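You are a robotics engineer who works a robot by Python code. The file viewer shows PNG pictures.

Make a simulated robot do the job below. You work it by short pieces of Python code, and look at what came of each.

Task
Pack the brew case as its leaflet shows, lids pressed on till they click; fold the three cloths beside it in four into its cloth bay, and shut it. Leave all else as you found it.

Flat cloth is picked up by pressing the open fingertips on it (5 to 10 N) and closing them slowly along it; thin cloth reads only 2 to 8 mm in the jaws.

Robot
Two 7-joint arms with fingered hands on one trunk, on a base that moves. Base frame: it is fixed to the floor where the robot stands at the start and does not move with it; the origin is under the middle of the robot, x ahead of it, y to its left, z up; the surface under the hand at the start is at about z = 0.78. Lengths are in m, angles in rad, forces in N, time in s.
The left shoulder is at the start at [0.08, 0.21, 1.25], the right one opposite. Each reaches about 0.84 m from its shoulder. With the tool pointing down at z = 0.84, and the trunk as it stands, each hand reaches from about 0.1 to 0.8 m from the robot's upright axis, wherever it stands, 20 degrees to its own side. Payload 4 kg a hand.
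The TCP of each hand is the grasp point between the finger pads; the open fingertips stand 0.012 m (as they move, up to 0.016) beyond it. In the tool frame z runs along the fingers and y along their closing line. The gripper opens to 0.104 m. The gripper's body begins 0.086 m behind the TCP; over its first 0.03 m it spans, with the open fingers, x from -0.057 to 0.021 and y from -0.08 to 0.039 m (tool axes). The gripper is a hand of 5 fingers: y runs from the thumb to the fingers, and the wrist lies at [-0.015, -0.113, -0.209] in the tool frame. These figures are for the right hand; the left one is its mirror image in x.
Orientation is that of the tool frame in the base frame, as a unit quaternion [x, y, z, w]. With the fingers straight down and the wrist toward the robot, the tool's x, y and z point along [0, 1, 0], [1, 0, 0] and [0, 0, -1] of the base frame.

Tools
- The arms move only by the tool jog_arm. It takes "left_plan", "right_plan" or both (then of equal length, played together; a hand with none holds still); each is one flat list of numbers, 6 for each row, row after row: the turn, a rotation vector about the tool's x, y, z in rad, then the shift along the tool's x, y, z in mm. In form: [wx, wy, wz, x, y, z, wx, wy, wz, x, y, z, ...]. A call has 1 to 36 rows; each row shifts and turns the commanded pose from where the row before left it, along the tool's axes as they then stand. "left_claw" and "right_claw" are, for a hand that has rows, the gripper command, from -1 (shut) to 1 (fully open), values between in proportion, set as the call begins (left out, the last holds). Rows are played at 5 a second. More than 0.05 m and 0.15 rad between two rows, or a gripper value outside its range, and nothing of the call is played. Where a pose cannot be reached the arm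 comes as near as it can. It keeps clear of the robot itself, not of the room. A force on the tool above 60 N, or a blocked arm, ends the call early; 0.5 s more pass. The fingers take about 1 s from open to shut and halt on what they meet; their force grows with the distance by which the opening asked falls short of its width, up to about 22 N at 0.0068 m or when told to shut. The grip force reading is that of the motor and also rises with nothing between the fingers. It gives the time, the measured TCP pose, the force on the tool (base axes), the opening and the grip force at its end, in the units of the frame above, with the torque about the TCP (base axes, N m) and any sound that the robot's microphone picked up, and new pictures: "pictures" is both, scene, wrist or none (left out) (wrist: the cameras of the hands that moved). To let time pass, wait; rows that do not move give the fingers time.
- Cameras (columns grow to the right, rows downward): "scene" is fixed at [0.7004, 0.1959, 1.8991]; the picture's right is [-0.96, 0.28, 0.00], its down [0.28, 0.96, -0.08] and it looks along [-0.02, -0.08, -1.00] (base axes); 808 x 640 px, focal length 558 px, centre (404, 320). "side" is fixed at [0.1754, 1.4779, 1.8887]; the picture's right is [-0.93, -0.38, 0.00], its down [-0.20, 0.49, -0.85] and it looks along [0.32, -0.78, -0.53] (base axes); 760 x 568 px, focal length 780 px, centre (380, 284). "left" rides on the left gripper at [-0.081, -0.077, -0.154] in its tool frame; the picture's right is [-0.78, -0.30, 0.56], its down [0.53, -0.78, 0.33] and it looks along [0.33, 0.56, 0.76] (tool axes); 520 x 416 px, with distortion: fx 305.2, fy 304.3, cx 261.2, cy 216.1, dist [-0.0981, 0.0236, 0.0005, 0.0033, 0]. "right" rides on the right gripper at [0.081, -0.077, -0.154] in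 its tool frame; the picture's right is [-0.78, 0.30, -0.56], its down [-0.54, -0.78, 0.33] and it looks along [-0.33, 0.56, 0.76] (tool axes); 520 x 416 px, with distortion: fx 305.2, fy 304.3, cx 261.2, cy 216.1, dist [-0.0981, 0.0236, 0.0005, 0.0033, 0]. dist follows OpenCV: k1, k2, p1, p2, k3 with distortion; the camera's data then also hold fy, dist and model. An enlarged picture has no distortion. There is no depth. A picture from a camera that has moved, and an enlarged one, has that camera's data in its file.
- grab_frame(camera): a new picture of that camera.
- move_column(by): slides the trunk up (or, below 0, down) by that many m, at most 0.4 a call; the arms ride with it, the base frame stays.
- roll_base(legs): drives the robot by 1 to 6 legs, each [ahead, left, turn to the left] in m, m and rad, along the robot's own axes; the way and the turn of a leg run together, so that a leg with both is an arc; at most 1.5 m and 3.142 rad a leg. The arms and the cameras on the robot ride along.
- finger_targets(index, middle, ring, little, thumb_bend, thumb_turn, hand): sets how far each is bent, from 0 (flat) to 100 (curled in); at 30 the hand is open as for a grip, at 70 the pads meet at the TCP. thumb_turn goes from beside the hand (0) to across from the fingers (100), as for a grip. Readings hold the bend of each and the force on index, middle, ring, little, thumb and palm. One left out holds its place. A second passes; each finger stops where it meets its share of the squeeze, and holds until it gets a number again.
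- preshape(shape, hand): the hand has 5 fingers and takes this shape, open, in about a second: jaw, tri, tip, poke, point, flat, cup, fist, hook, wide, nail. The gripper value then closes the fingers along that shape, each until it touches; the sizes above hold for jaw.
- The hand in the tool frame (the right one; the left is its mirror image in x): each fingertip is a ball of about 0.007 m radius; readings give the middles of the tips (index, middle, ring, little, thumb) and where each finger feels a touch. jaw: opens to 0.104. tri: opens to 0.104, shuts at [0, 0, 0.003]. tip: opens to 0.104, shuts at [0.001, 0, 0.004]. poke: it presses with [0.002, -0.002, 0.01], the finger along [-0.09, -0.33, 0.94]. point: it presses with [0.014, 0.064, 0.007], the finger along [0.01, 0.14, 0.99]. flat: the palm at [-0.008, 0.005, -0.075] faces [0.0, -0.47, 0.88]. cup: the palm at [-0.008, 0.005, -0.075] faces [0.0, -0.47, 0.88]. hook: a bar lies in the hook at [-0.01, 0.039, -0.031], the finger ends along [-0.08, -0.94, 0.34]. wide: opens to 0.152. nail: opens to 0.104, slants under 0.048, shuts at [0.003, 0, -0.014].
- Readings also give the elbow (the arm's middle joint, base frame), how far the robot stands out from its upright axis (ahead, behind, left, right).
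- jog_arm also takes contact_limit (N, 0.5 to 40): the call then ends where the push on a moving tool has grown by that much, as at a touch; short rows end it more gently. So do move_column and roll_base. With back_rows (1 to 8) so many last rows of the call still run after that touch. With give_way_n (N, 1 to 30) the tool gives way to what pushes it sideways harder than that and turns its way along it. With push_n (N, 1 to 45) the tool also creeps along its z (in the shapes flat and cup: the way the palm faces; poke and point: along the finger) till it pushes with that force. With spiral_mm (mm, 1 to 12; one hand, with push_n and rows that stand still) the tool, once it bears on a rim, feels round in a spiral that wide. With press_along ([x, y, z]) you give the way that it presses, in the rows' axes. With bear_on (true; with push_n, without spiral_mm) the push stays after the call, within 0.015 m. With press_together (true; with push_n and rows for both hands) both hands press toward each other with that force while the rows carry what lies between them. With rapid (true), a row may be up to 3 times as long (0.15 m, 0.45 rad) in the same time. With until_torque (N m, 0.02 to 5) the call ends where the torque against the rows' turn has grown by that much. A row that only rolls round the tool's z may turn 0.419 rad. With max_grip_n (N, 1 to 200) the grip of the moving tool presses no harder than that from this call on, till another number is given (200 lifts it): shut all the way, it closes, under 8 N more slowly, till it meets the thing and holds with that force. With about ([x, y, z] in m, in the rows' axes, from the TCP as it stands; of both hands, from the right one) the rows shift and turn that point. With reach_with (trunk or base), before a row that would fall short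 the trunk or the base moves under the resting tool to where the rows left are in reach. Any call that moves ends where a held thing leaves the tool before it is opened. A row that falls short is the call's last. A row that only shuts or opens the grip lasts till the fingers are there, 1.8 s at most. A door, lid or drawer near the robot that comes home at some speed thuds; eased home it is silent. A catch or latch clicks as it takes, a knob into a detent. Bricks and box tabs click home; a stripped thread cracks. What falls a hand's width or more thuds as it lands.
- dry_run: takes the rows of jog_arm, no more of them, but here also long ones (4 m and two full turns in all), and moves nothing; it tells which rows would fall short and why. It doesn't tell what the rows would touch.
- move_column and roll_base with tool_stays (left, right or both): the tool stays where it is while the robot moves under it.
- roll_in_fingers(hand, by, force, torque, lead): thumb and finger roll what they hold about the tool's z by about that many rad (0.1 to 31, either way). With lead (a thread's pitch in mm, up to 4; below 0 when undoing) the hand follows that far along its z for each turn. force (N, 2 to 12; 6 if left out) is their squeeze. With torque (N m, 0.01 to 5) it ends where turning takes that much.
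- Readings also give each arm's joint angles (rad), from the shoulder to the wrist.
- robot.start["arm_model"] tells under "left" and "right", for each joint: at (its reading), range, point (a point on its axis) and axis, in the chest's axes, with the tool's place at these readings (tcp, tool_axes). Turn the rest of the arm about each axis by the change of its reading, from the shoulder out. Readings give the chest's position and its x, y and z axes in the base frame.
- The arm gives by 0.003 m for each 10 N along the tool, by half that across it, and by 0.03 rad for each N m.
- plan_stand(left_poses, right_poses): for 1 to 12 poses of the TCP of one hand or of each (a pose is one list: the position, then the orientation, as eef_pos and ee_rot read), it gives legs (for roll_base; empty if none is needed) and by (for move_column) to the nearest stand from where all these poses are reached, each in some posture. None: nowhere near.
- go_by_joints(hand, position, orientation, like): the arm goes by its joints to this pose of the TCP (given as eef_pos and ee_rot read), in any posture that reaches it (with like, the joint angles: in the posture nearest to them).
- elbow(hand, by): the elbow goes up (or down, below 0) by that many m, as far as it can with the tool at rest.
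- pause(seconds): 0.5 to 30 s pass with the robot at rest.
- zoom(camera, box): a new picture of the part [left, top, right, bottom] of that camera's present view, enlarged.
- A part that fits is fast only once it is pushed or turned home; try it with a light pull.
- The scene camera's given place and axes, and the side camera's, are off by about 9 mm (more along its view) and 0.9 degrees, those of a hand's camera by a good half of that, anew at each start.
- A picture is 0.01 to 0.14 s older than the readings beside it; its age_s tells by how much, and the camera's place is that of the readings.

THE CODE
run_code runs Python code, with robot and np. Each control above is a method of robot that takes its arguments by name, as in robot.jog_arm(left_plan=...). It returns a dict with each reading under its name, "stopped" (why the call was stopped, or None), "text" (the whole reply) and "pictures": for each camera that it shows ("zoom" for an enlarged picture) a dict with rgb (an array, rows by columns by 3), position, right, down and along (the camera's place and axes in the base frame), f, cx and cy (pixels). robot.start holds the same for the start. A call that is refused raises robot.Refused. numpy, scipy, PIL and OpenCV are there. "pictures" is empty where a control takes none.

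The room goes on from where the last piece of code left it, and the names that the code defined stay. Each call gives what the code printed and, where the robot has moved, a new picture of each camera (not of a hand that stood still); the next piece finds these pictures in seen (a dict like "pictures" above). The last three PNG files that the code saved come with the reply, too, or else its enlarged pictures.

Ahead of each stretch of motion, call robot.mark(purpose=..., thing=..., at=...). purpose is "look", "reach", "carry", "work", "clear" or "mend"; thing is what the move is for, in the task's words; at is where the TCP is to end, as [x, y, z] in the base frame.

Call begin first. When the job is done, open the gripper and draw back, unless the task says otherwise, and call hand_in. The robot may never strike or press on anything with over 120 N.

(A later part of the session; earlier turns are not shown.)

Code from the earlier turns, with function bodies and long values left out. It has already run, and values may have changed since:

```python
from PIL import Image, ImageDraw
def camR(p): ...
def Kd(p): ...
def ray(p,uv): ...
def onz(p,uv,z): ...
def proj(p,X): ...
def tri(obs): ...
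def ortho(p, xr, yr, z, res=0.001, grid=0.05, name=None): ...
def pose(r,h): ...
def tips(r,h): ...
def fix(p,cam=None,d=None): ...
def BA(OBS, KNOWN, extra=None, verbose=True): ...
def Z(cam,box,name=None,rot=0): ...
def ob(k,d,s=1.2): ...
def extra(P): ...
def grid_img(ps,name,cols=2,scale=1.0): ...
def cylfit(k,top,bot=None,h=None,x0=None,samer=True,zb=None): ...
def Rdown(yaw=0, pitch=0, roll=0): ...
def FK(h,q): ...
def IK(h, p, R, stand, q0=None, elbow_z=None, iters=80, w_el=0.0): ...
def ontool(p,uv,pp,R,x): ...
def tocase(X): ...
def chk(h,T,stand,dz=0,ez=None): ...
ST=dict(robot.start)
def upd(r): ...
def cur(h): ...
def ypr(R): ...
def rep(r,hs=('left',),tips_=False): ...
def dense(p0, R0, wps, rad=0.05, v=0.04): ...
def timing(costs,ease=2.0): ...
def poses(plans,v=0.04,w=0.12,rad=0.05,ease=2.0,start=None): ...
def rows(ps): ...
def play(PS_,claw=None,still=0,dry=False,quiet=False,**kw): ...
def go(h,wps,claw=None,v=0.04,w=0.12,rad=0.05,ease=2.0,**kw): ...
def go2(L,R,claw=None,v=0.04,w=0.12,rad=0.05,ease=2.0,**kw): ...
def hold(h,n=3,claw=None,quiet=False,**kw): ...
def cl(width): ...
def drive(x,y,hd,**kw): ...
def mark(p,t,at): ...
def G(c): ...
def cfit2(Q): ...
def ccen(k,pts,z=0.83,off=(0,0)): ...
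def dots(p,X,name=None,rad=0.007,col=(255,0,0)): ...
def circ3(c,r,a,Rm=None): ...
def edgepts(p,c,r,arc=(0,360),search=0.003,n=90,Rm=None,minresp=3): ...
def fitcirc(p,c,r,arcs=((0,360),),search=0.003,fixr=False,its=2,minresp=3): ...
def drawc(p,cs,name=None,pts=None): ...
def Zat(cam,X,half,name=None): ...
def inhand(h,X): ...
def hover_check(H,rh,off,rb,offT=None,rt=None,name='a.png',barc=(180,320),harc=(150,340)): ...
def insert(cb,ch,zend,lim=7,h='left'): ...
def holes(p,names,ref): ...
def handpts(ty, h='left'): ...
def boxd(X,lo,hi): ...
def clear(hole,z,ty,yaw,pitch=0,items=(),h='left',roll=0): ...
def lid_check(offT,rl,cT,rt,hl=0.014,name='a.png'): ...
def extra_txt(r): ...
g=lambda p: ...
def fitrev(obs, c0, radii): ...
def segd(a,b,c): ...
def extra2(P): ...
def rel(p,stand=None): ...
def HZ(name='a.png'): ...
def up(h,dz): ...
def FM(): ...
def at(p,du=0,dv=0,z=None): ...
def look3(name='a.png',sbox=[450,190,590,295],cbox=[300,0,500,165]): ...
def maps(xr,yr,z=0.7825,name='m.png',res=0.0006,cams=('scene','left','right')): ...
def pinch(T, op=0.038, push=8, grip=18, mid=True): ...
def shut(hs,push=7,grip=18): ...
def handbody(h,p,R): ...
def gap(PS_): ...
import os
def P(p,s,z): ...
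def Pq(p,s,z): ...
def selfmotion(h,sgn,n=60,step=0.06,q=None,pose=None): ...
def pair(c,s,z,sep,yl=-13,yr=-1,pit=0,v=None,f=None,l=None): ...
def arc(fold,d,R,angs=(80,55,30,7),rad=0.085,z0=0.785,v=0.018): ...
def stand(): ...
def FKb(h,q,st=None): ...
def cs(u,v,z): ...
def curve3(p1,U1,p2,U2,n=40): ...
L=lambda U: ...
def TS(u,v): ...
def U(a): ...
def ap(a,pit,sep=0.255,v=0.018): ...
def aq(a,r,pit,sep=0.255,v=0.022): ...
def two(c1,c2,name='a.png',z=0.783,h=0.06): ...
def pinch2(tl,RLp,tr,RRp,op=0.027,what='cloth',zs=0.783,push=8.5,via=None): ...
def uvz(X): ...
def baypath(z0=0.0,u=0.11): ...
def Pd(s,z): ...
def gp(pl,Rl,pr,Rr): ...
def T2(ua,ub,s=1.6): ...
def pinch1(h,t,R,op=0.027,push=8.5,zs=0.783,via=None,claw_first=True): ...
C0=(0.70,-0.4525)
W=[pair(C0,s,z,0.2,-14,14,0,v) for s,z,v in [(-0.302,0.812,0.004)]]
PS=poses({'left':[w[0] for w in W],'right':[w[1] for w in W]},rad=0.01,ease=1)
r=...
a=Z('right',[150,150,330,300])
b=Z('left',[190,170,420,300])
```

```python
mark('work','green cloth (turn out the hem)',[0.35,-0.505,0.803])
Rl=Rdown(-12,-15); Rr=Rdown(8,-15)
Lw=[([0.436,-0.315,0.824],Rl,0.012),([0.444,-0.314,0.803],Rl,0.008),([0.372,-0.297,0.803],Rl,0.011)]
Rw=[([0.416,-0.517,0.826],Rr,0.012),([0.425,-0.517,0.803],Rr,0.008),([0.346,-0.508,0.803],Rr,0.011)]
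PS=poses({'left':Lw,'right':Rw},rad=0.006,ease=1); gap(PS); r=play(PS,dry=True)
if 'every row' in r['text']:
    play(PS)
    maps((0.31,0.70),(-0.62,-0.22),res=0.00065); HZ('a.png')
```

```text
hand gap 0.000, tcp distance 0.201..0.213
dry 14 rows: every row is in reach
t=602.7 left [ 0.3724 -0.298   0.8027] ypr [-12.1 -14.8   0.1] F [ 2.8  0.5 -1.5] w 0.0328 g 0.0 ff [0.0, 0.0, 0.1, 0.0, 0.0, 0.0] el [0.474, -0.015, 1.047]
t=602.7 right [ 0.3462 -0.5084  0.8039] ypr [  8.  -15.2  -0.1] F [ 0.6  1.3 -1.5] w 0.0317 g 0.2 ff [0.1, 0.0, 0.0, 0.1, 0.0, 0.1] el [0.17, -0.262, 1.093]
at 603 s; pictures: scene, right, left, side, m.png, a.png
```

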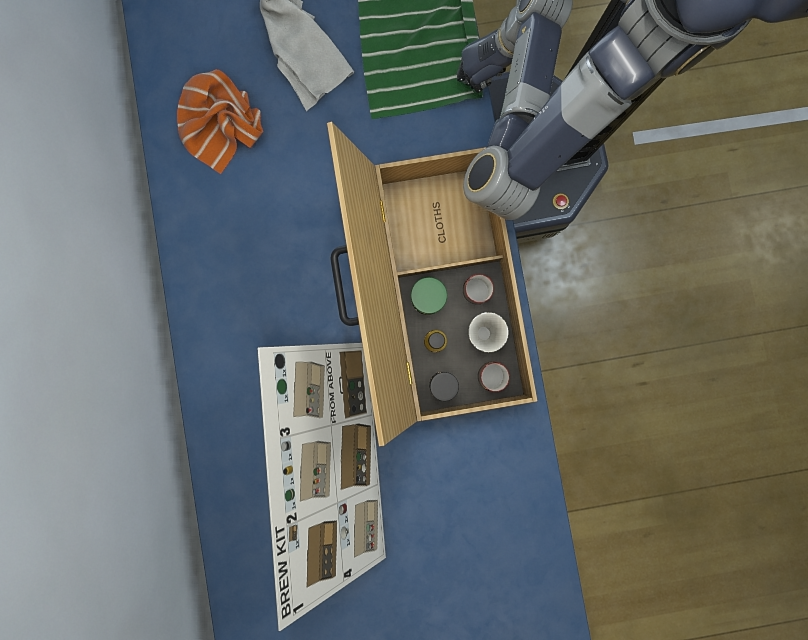

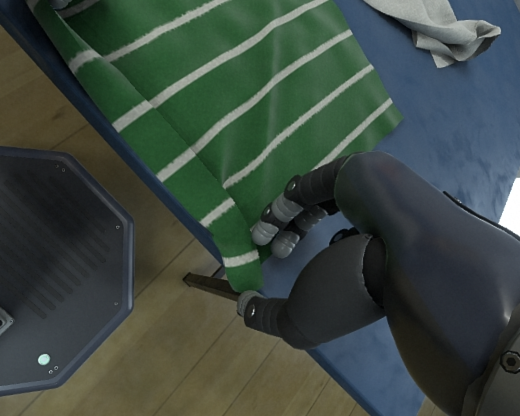

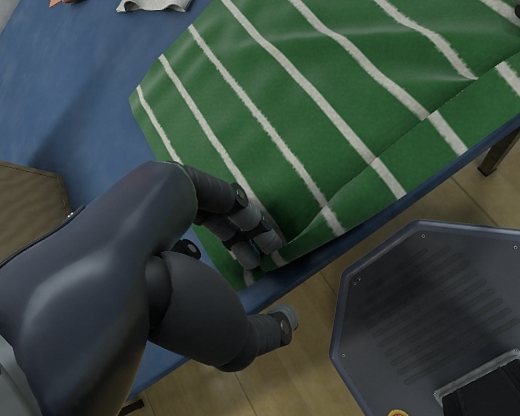

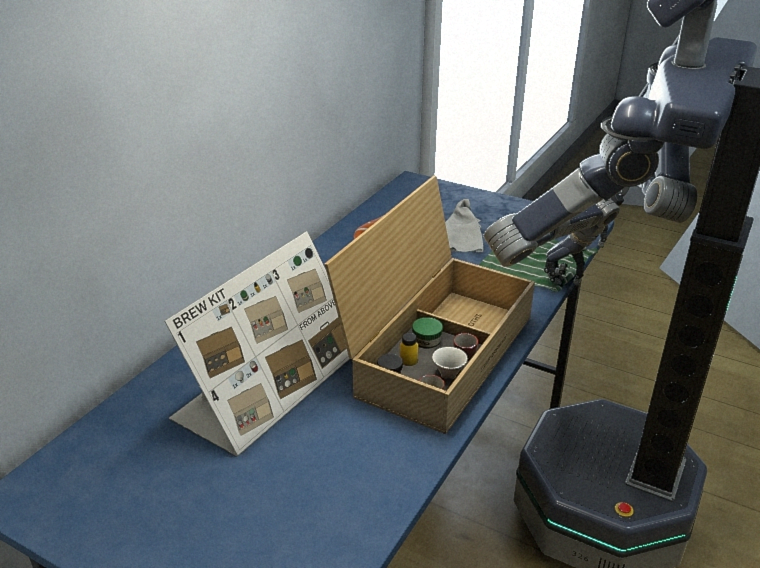

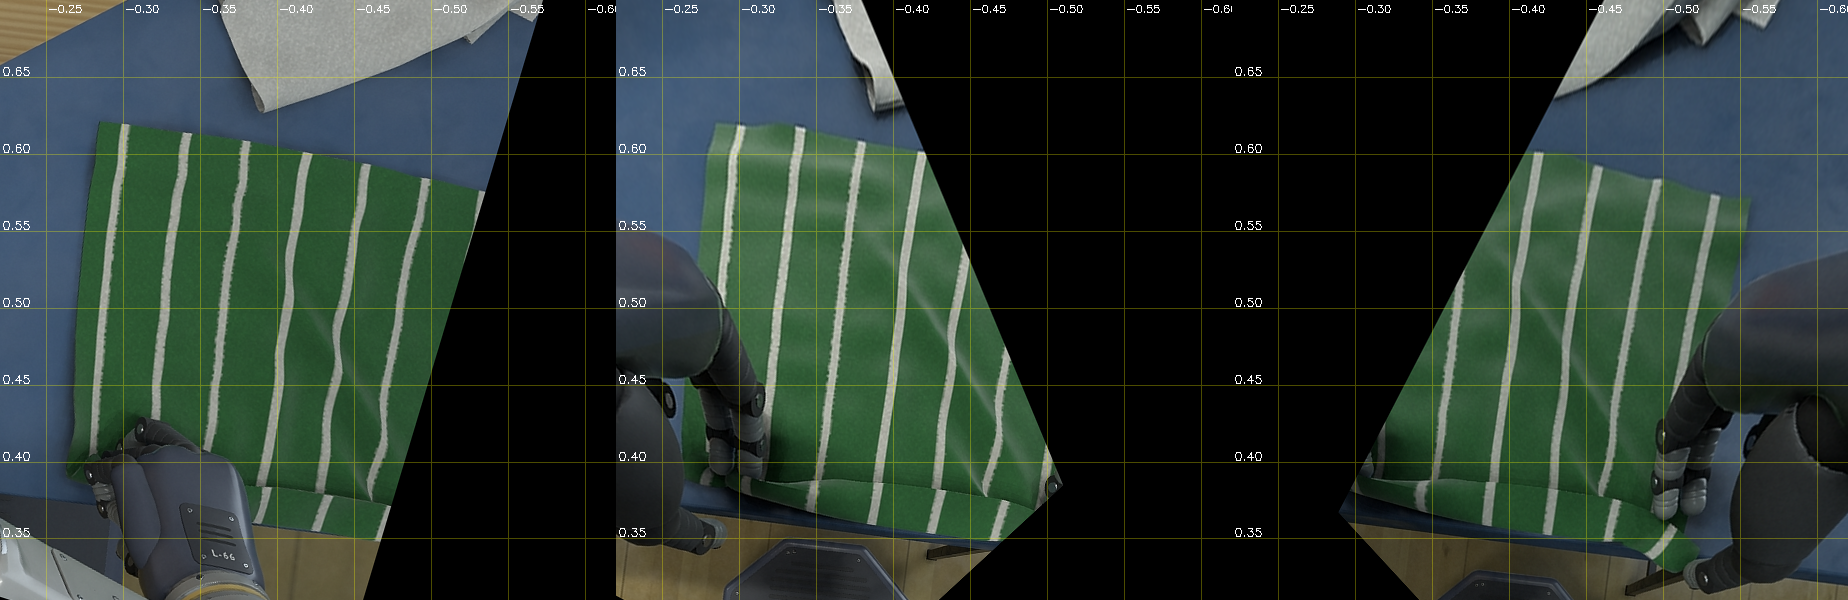

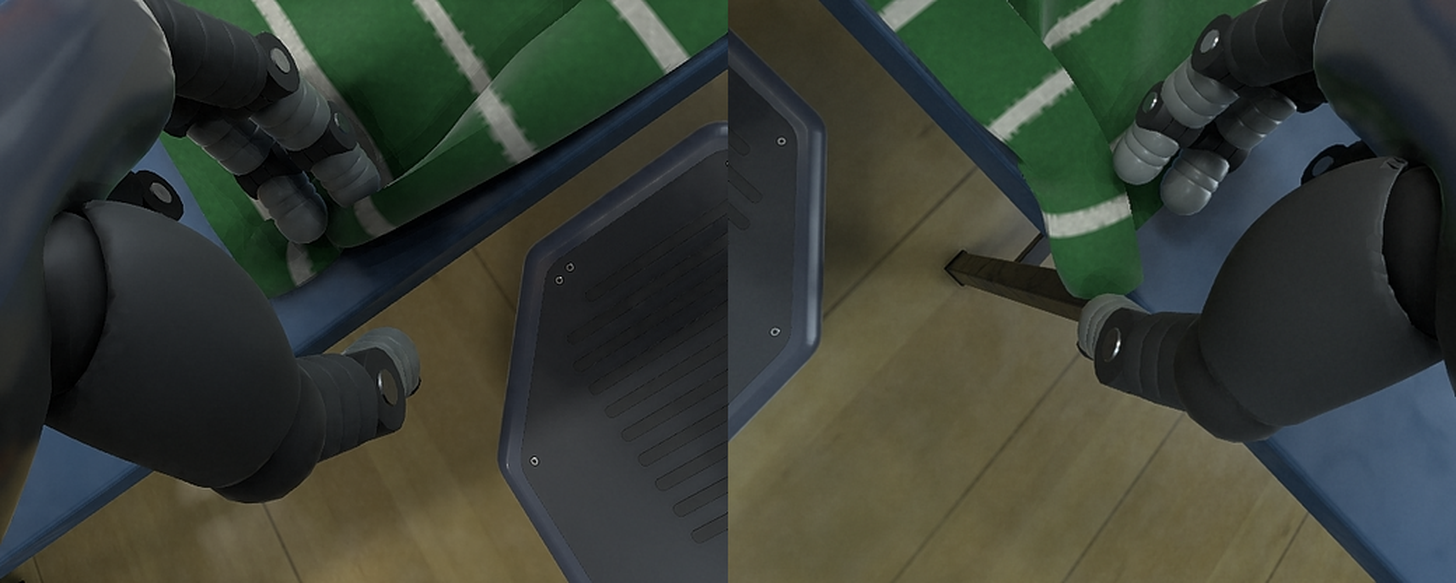

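```python
mark('reach','green cloth (midline)',[0.462,-0.398,0.83])
Rl=Rdown(-16); Rr=Rdown(0)
Lw=[([0.395,-0.295,0.825],Rdown(-14,-12),0.015),([0.483,-0.291,0.835],Rl,0.025)]
Rw=[([0.365,-0.512,0.828],Rdown(10,-12),0.015),([0.4415,-0.506,0.835],Rr,0.025)]
PS=poses({'left':Lw,'right':Rw},rad=0.02,ease=1.5); gap(PS); r=play(PS,dry=True)
print([round(float(gp(a_[0],a_[1],b_[0],b_[1])),3) for a_,b_ in zip(PS['left'],PS['right'])])
```

```text
hand gap 0.009, tcp distance 0.212..0.219
dry 8 rows: every row is in reach
[0.009, 0.011, 0.017, 0.022, 0.025, 0.025, 0.025, 0.024, 0.024]
at 603 s; pictures: scene, side
```

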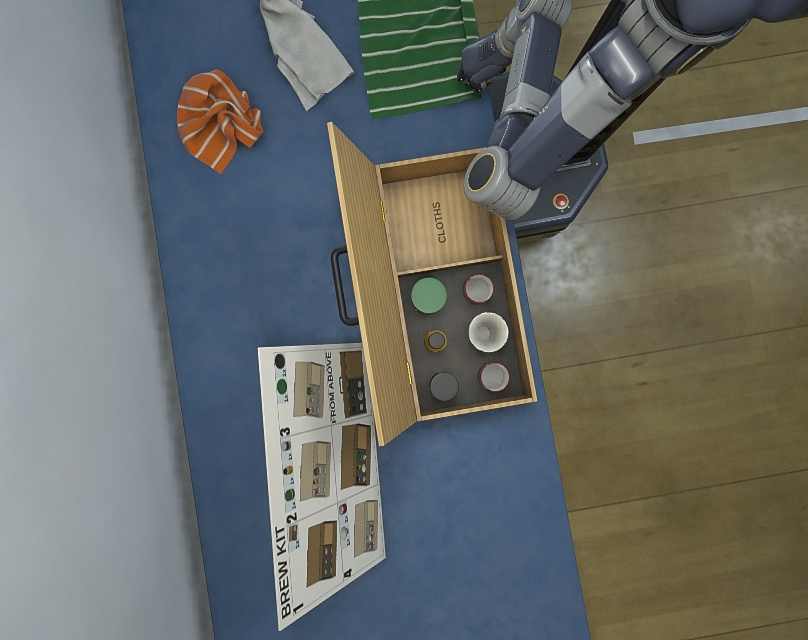

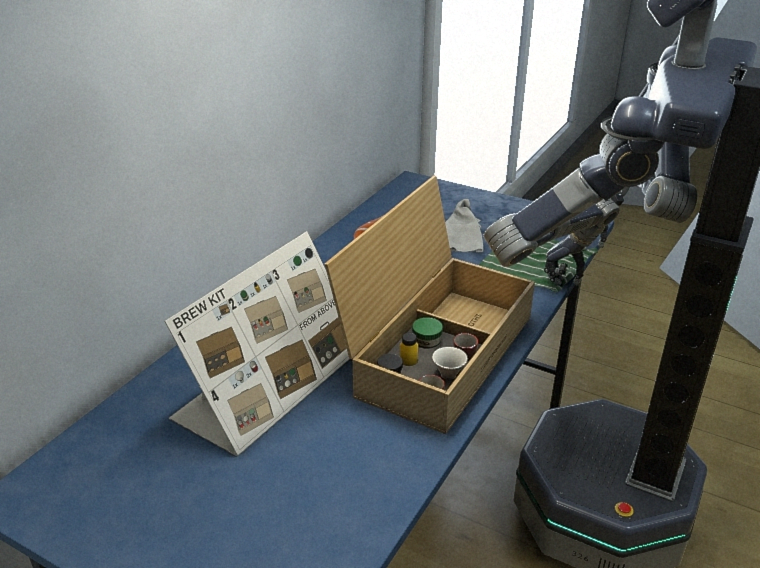

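```python
play(PS,claw={'left':cl(0.027),'right':cl(0.027)})
maps((0.31,0.66),(-0.60,-0.23),res=0.0006)
```

```text
t=604.7 left [ 0.4835 -0.29    0.835 ] ypr [-15.7  -0.2  -0.1] F [ 1.2 -0.8 -2.2] w 0.0249 g 0.1 ff [0.0, 0.0, 0.0, 0.0, 0.1, 0.0] el [0.504, 0.021, 1.105]
t=604.7 right [ 0.4415 -0.5059  0.8354] ypr [ 0.  -0.1  0.1] F [-0.8  0.7 -1.1] w 0.026 g 0.1 ff [0.0, 0.1, 0.1, 0.0, 0.0, 0.1] el [0.188, -0.26, 1.092]
at 605 s; pictures: scene, right, left, side, m.png
```

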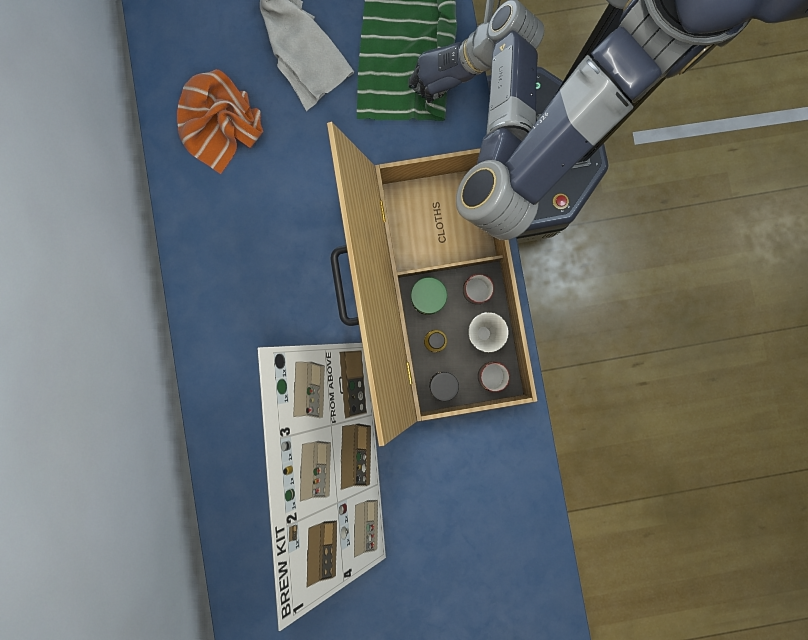

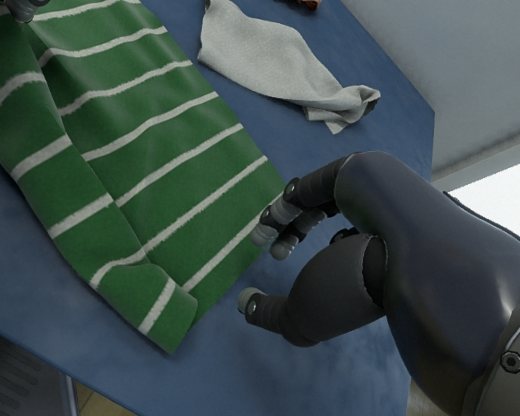

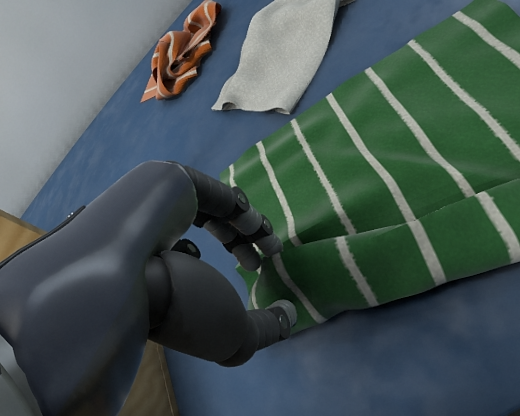

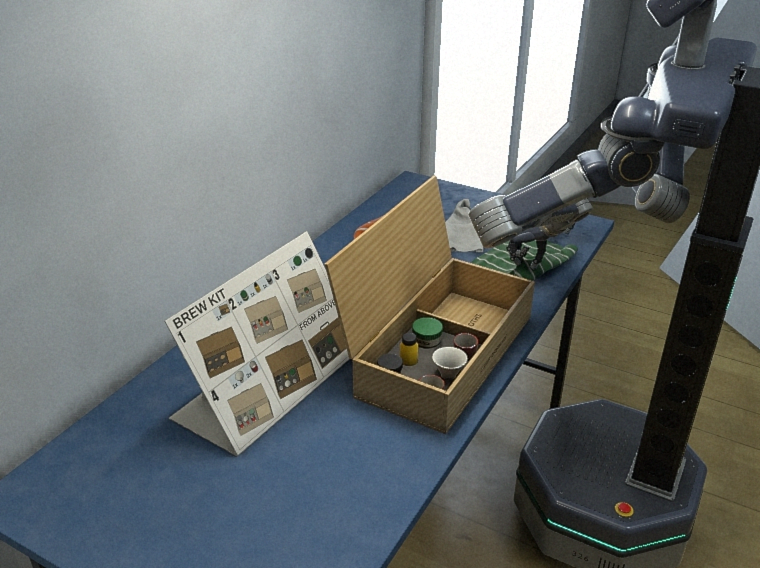

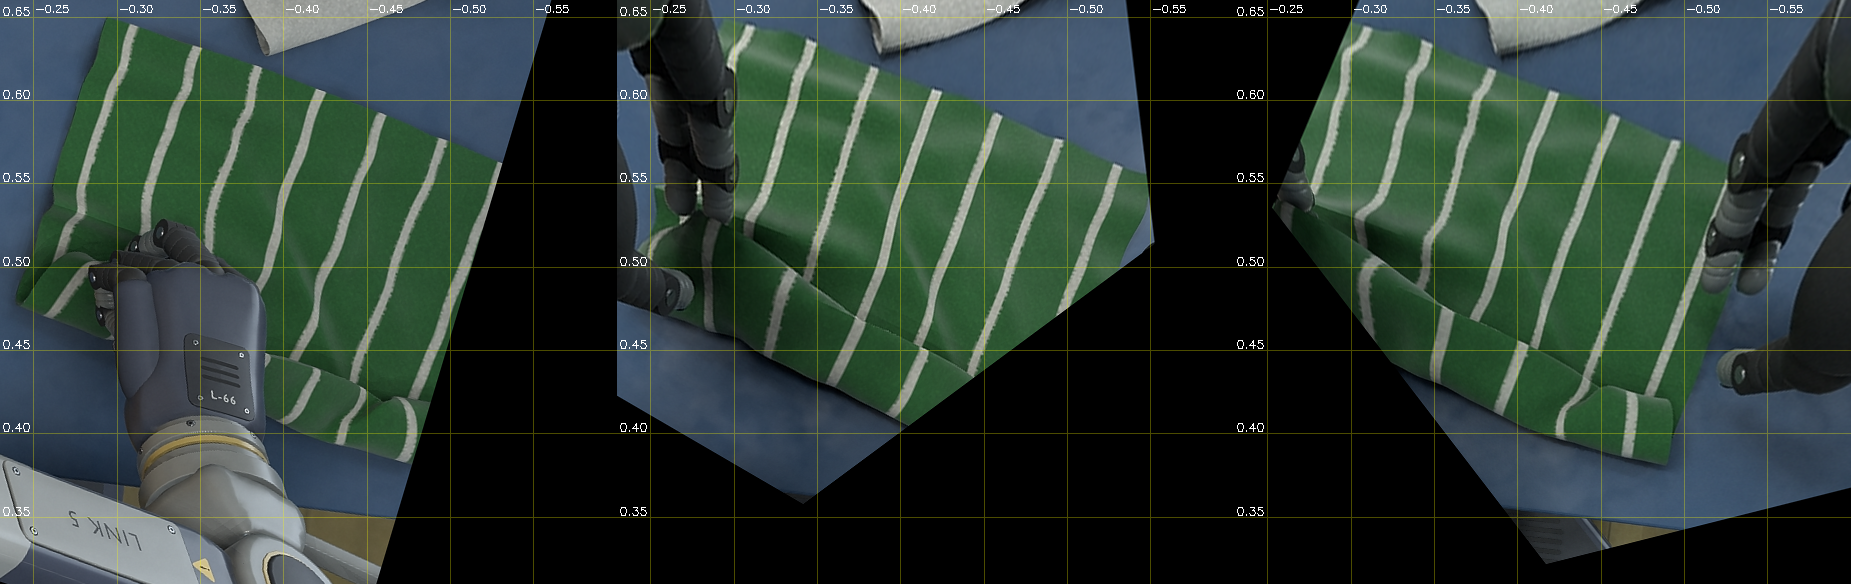

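```python
a=Z('left',[200,190,350,340]); b=Z('right',[0,0,110,110]); c=Z('side',[490,230,570,290]); grid_img([a,b,g(c)],'a.png',cols=3,scale=1.1)
print(ST['left_bend'],ST['left_fingertips'])
```

```text
[60.0, 60.0, 95.0, 96.0, 60.0, 100.0] [[-0.0083, 0.0203, 0.004], [0.0091, 0.0192, 0.0041], [0.0248, -0.0074, -0.0544], [0.0363, -0.0081, -0.0622], [-0.0001, -0.0205, 0.0026]]
at 605 s; pictures: none, as the robot has not moved
```

View /tmp/a.png

```text
The path /tmp/a.png does not exist. Please provide a valid path.
```

```python
print(os.getcwd())
grid_img([a,b,g(c)],'d.png',cols=3,scale=1.0)
```

```text
/workdir/runs/start0
at 605 s; pictures: none, as the robot has not moved
```

```python
os.remove('d.png')
grid_img([a,b],'a.png',cols=2,scale=1.4); Image.fromarray(c['rgb']).save('b.png')
```

```text
at 605 s; pictures: a.png, b.png
```

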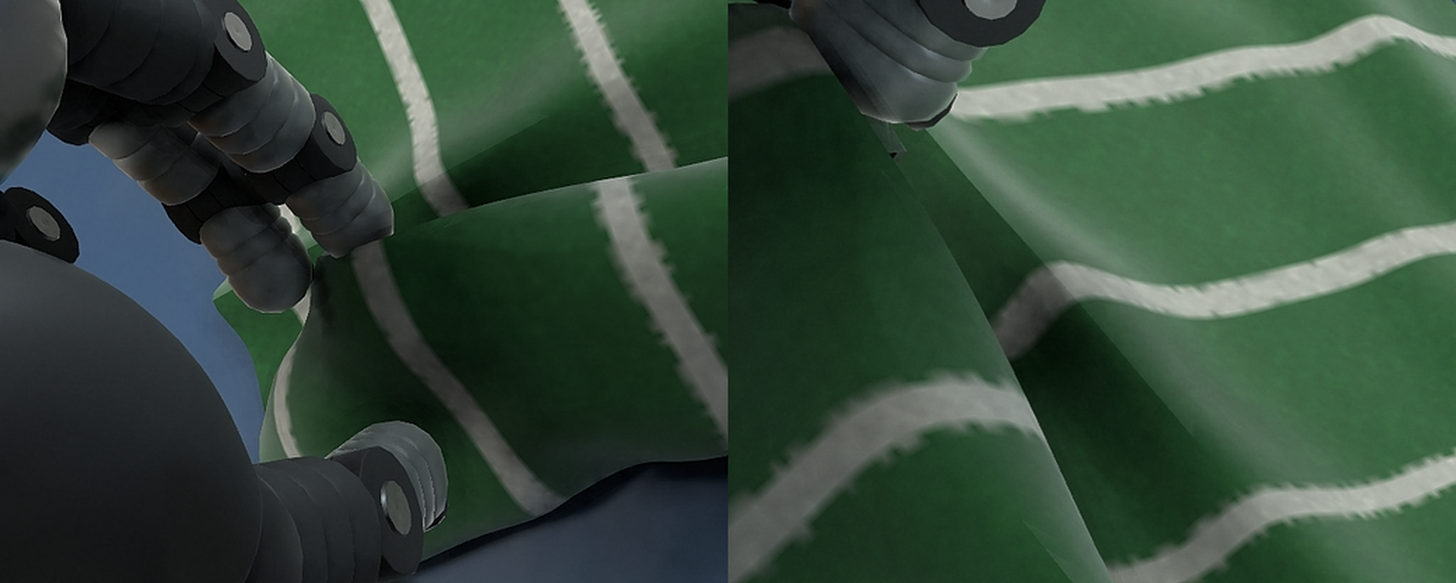

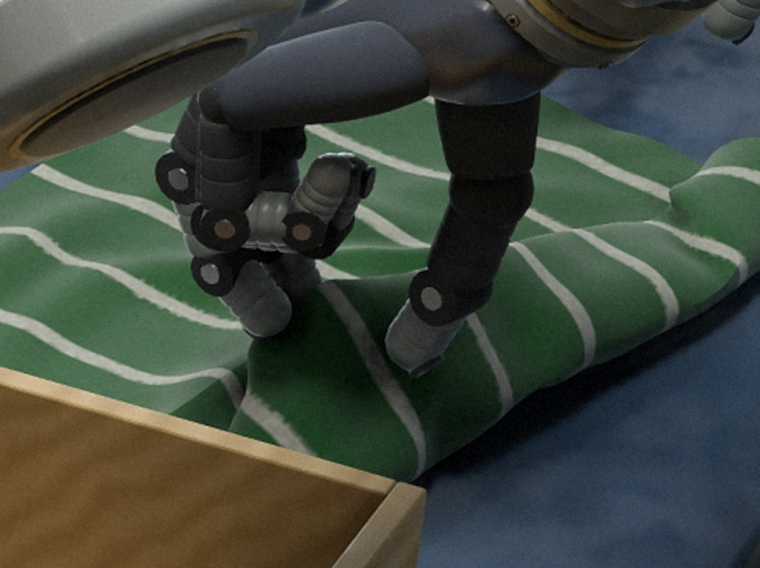

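```python
mark('mend','green cloth (hem caught between two fingers)',[0.372,-0.266,0.808])
Lw=[([0.43,-0.277,0.83],Rdown(-16,-8),0.02),([0.372,-0.266,0.808],Rdown(-16,-12),0.015)]
PS=poses({'left':Lw,'right':[cur('right')]},rad=0.03,ease=1.5); gap(PS); r=play(PS,dry=True)
if 'every row' in r['text']:
    go('left',Lw,rad=0.03,ease=1.5)
    r=robot.finger_targets(middle=32,hand='left'); upd(r)
    maps((0.31,0.66),(-0.60,-0.21),res=0.00065); HZ()
```

```text
hand gap 0.025, tcp distance 0.220..0.251
dry 9 rows: every row is in reach
t=606.9 left [ 0.3715 -0.2658  0.8077] ypr [-16.3 -11.5  -0.3] F [ 3.6 -0.1 -1.5] w 0.0249 g 0.1 ff [0.0, 0.0, 0.1, 0.0, 0.0, 0.0] el [0.484, 0.009, 1.07]
at 608 s; pictures: scene, left, side, m.png, a.png
```

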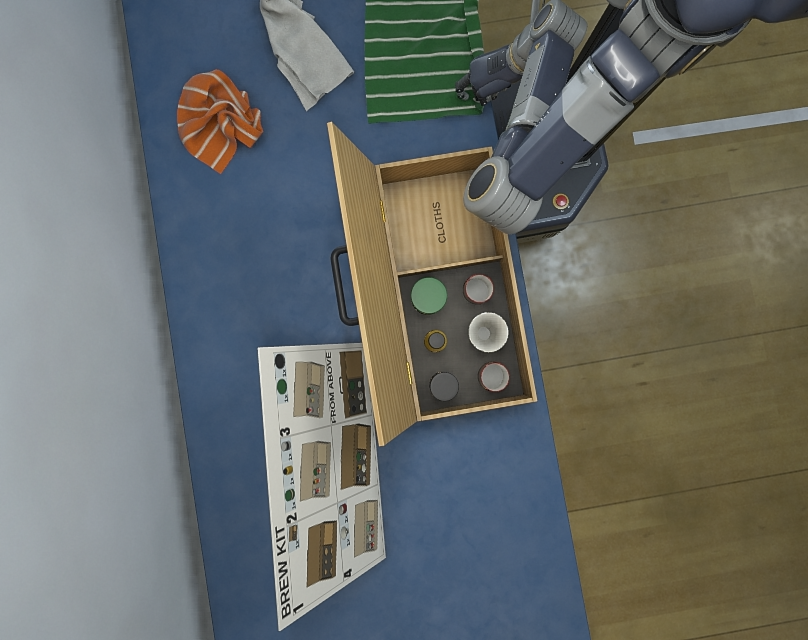

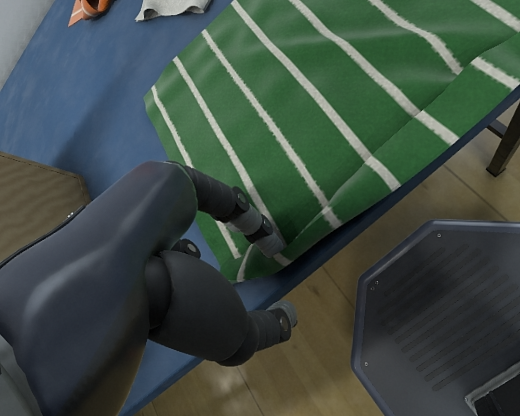

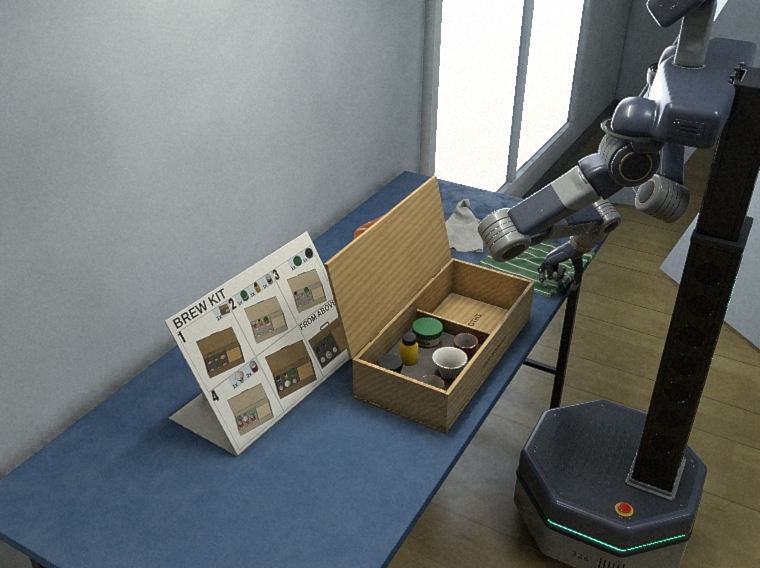

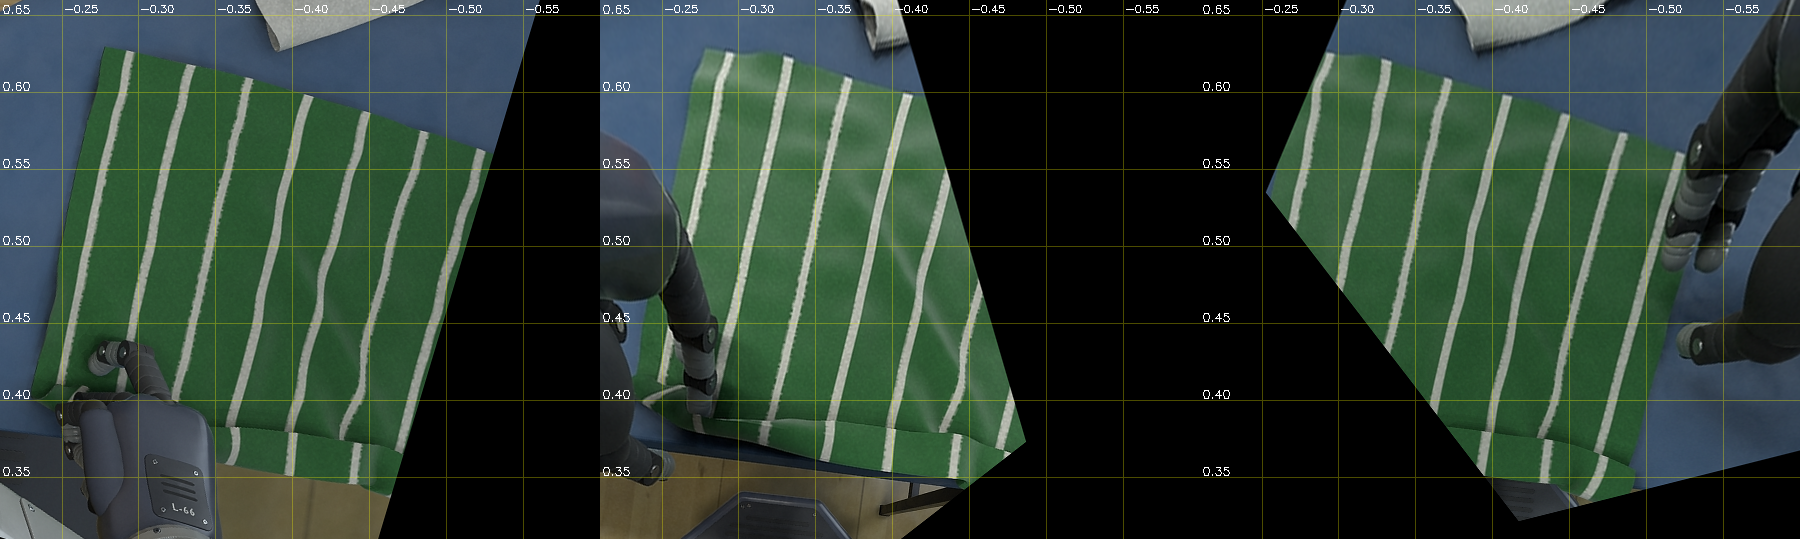

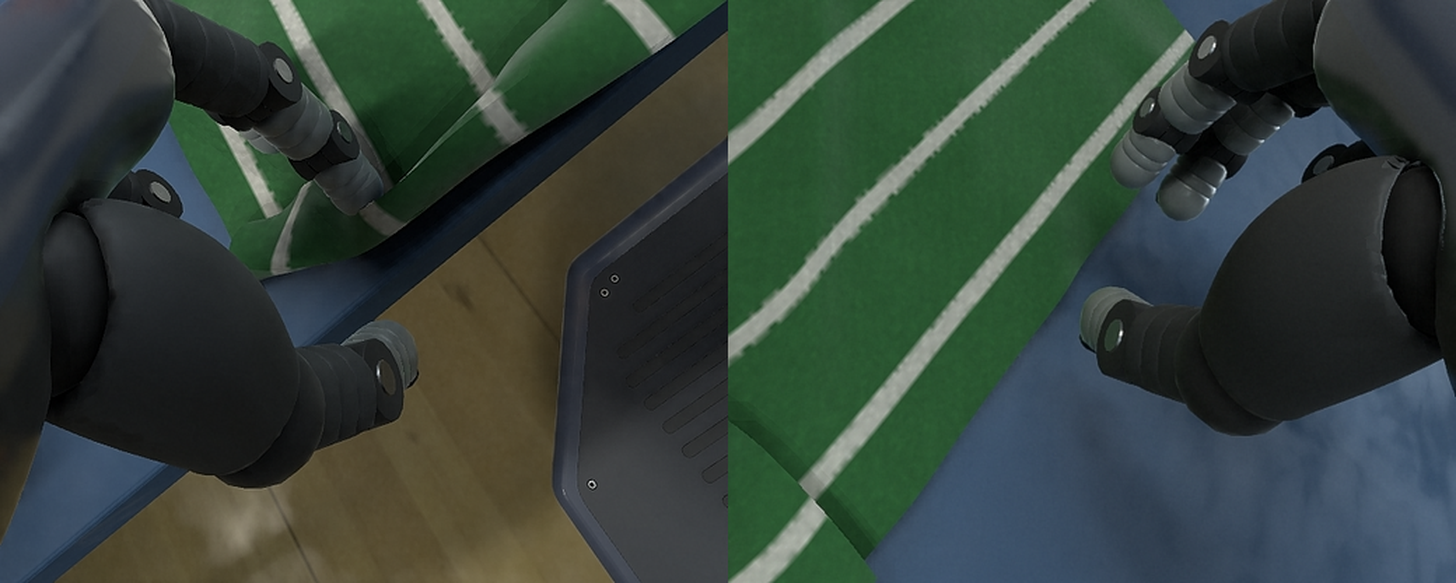

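```python
a=Z('left',[230,215,320,295]); c=Z('side',[520,245,600,305]); grid_img([a,g(c)],'a.png',cols=2,scale=1.1)
```

```text
at 608 s; pictures: a.png
```

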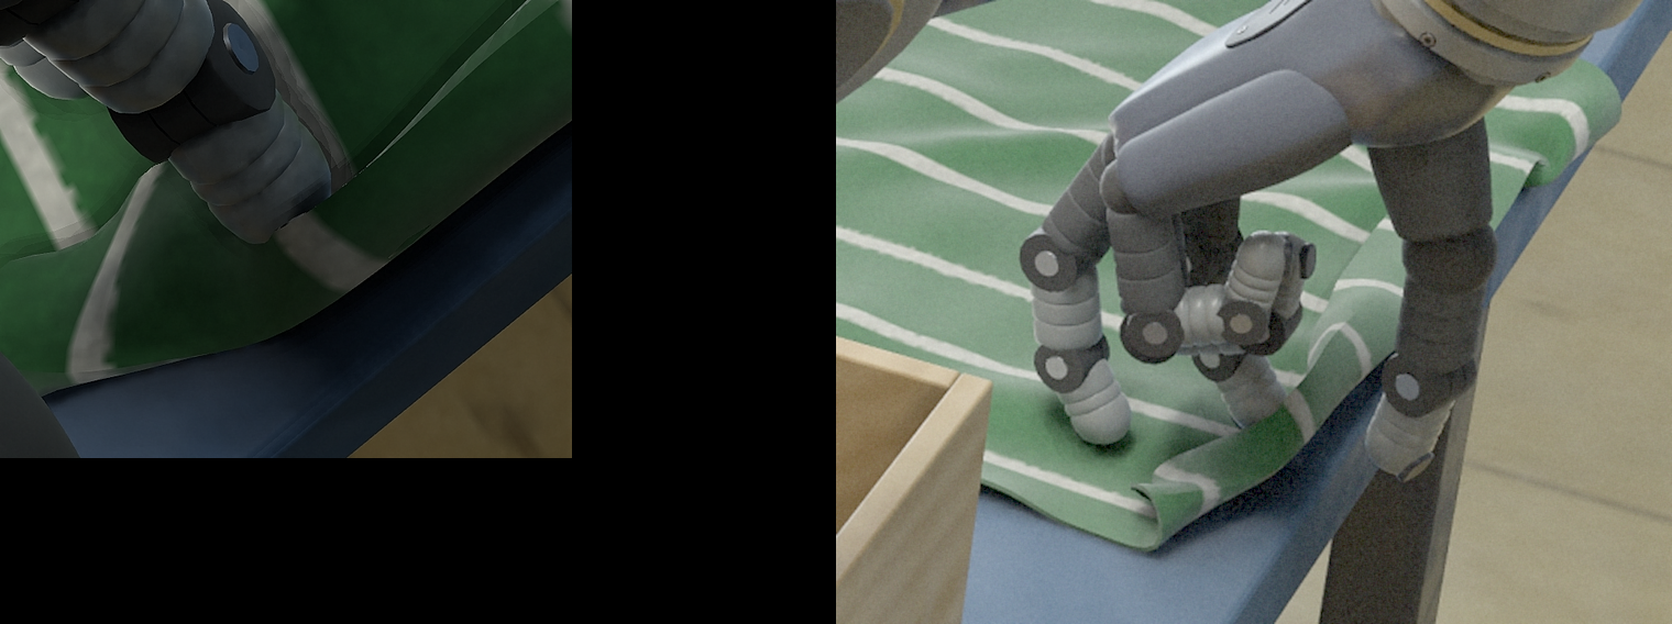

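```python
mark('clear','green cloth',[0.38,-0.268,0.842])
go('left',[([0.378,-0.268,0.842],Rdown(-16,-8),0.012)],ease=1)
a=Z('left',[200,190,350,340]); c=Z('side',[510,235,600,305]); grid_img([a,g(c)],'a.png',cols=2,scale=1.1)
```

```text
t=609.4 left [ 0.3774 -0.2686  0.842 ] ypr [-15.8  -8.3   0.1] F [ 1.3 -0.6 -3. ] w 0.0275 g 0.0 ff [0.0, 0.1, 0.0, 0.0, 0.0, 0.1] el [0.486, 0.005, 1.069]
at 609 s; pictures: scene, left, side, a.png
```

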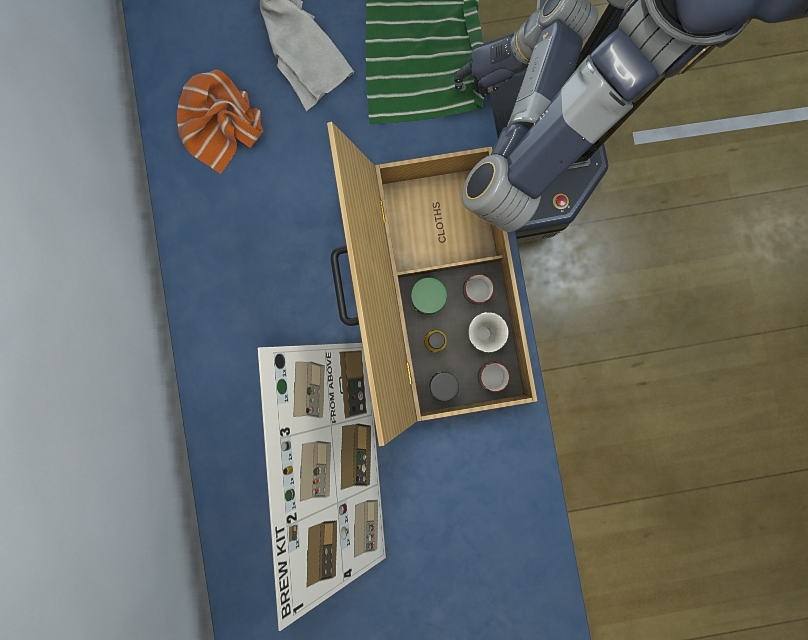

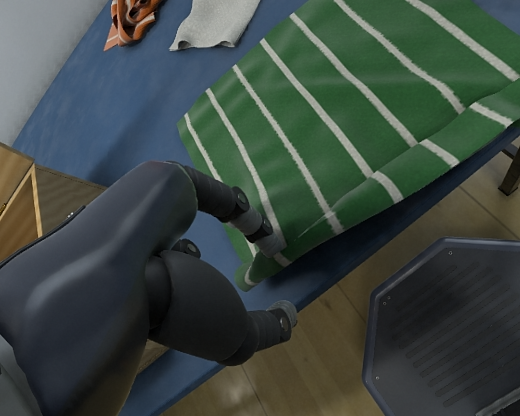

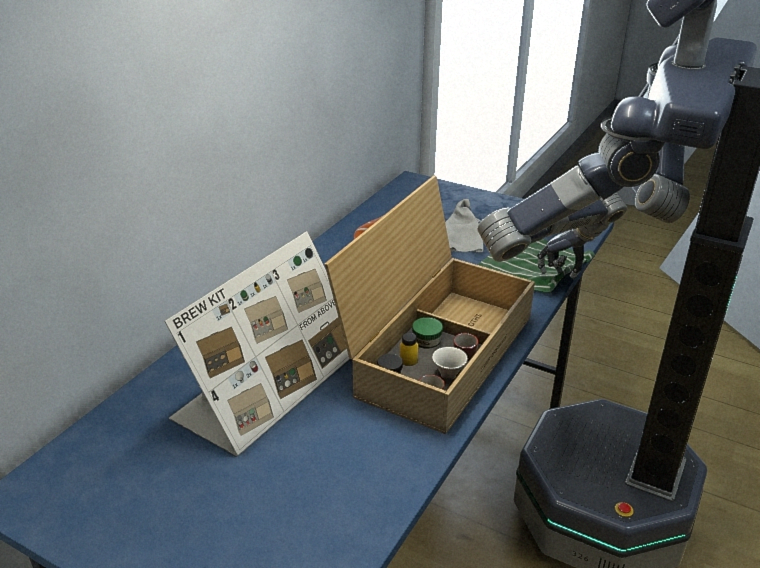

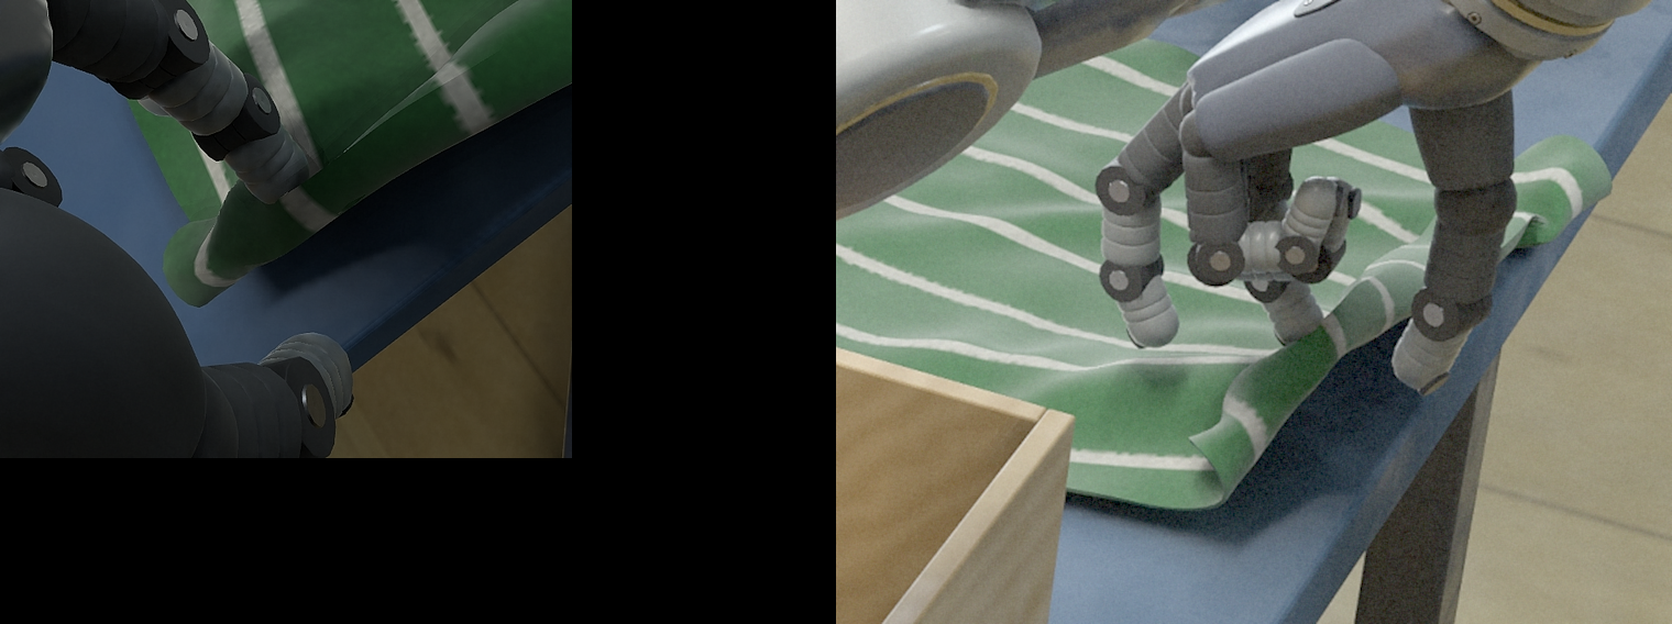

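```python
mark('mend','green cloth (hem snagged on a fingertip)',[0.432,-0.283,0.793])
Lw=[([0.42,-0.28,0.825],Rdown(-16,10),0.015),([0.438,-0.284,0.803],Rdown(-16,15),0.01)]
PS=poses({'left':Lw,'right':[cur('right')]},rad=0.02,ease=1.5); gap(PS); r=play(PS,dry=True)
if 'every row' in r['text']:
    r=robot.finger_targets(thumb_bend=66,hand='left'); upd(r)
    go('left',Lw,rad=0.02,ease=1.5)
    print(ST['left_bend'])
    a=Z('left',[200,190,350,340]); c=Z('side',[500,235,590,305]); grid_img([a,g(c)],'a.png',cols=2,scale=1.1)
```

```text
hand gap 0.056, tcp distance 0.224..0.246
dry 8 rows: left hand would fall short: row 6, 7 (row 6: joint 3 at its end (1 is at the shoulder); short by 0.007 m and 0.017 rad; another posture of the arm reaches the last pose; with reach_with the robot looks for a place from which the rows are in reach)
at 609 s; pictures: scene, side
```

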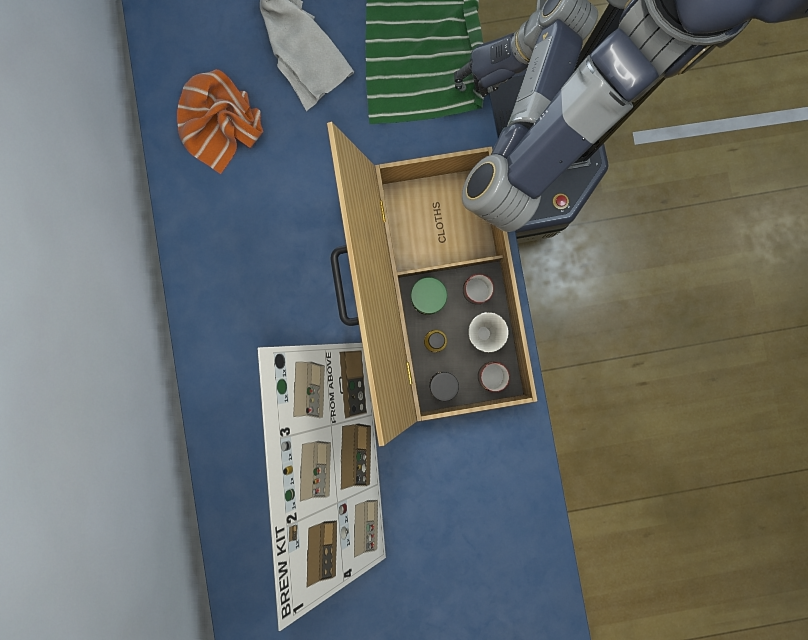

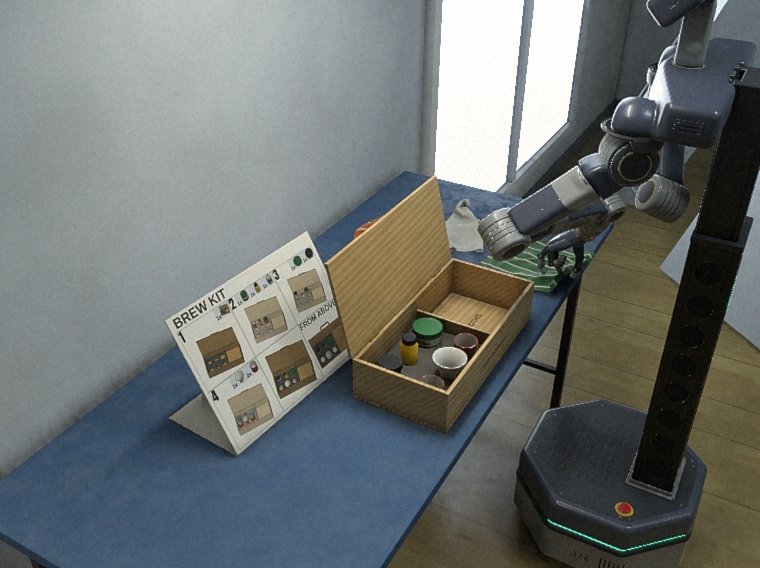

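```python
r=robot.roll_base(legs=[[-0.07,0,0]],tool_stays='both'); upd(r); rep(r,['left','right']); print(stand())
PS=poses({'left':Lw,'right':[cur('right')]},rad=0.02,ease=1.5); gap(PS); r=play(PS,dry=True)
if 'every row' in r['text']:
    r=robot.finger_targets(thumb_bend=66,hand='left'); upd(r)
    go('left',Lw,rad=0.02,ease=1.5)
    print(ST['left_bend'])
    a=Z('left',[200,190,350,340]); c=Z('side',[500,235,590,305]); grid_img([a,g(c)],'a.png',cols=2,scale=1.1)
```

```text
t=611.7 left [ 0.3788 -0.268   0.841 ] ypr [-15.7  -8.4   0.2] F [ 0.9 -1.  -1.7] w 0.0275 g 0.0 ff [0.0, 0.0, 0.0, 0.1, 0.1, 0.0] el [0.428, 0.038, 1.103]
t=611.7 right [ 0.4416 -0.5063  0.8342] ypr [ 0.2 -0.1  0.1] F [-0.5 -0.1 -1.2] w 0.026 g 0.1 ff [0.0, 0.1, 0.1, 0.0, 0.1, 0.1] el [0.164, -0.27, 1.064]
(0.0925, -0.2855, -0.11, 1.25)
hand gap 0.056, tcp distance 0.225..0.247
dry 8 rows: every row is in reach
t=614.4 left [ 0.4382 -0.2839  0.8026] ypr [-15.9  14.7   0.1] F [ 2.1 -0.9  0.8] w 0.0194 g 0.1 ff [0.0, 0.1, 0.1, 0.0, 0.0, 0.0] el [0.424, 0.018, 1.083]
[60.0, 32.0, 95.0, 96.0, 66.0, 100.0]
at 614 s; pictures: scene, left, side, a.png
```

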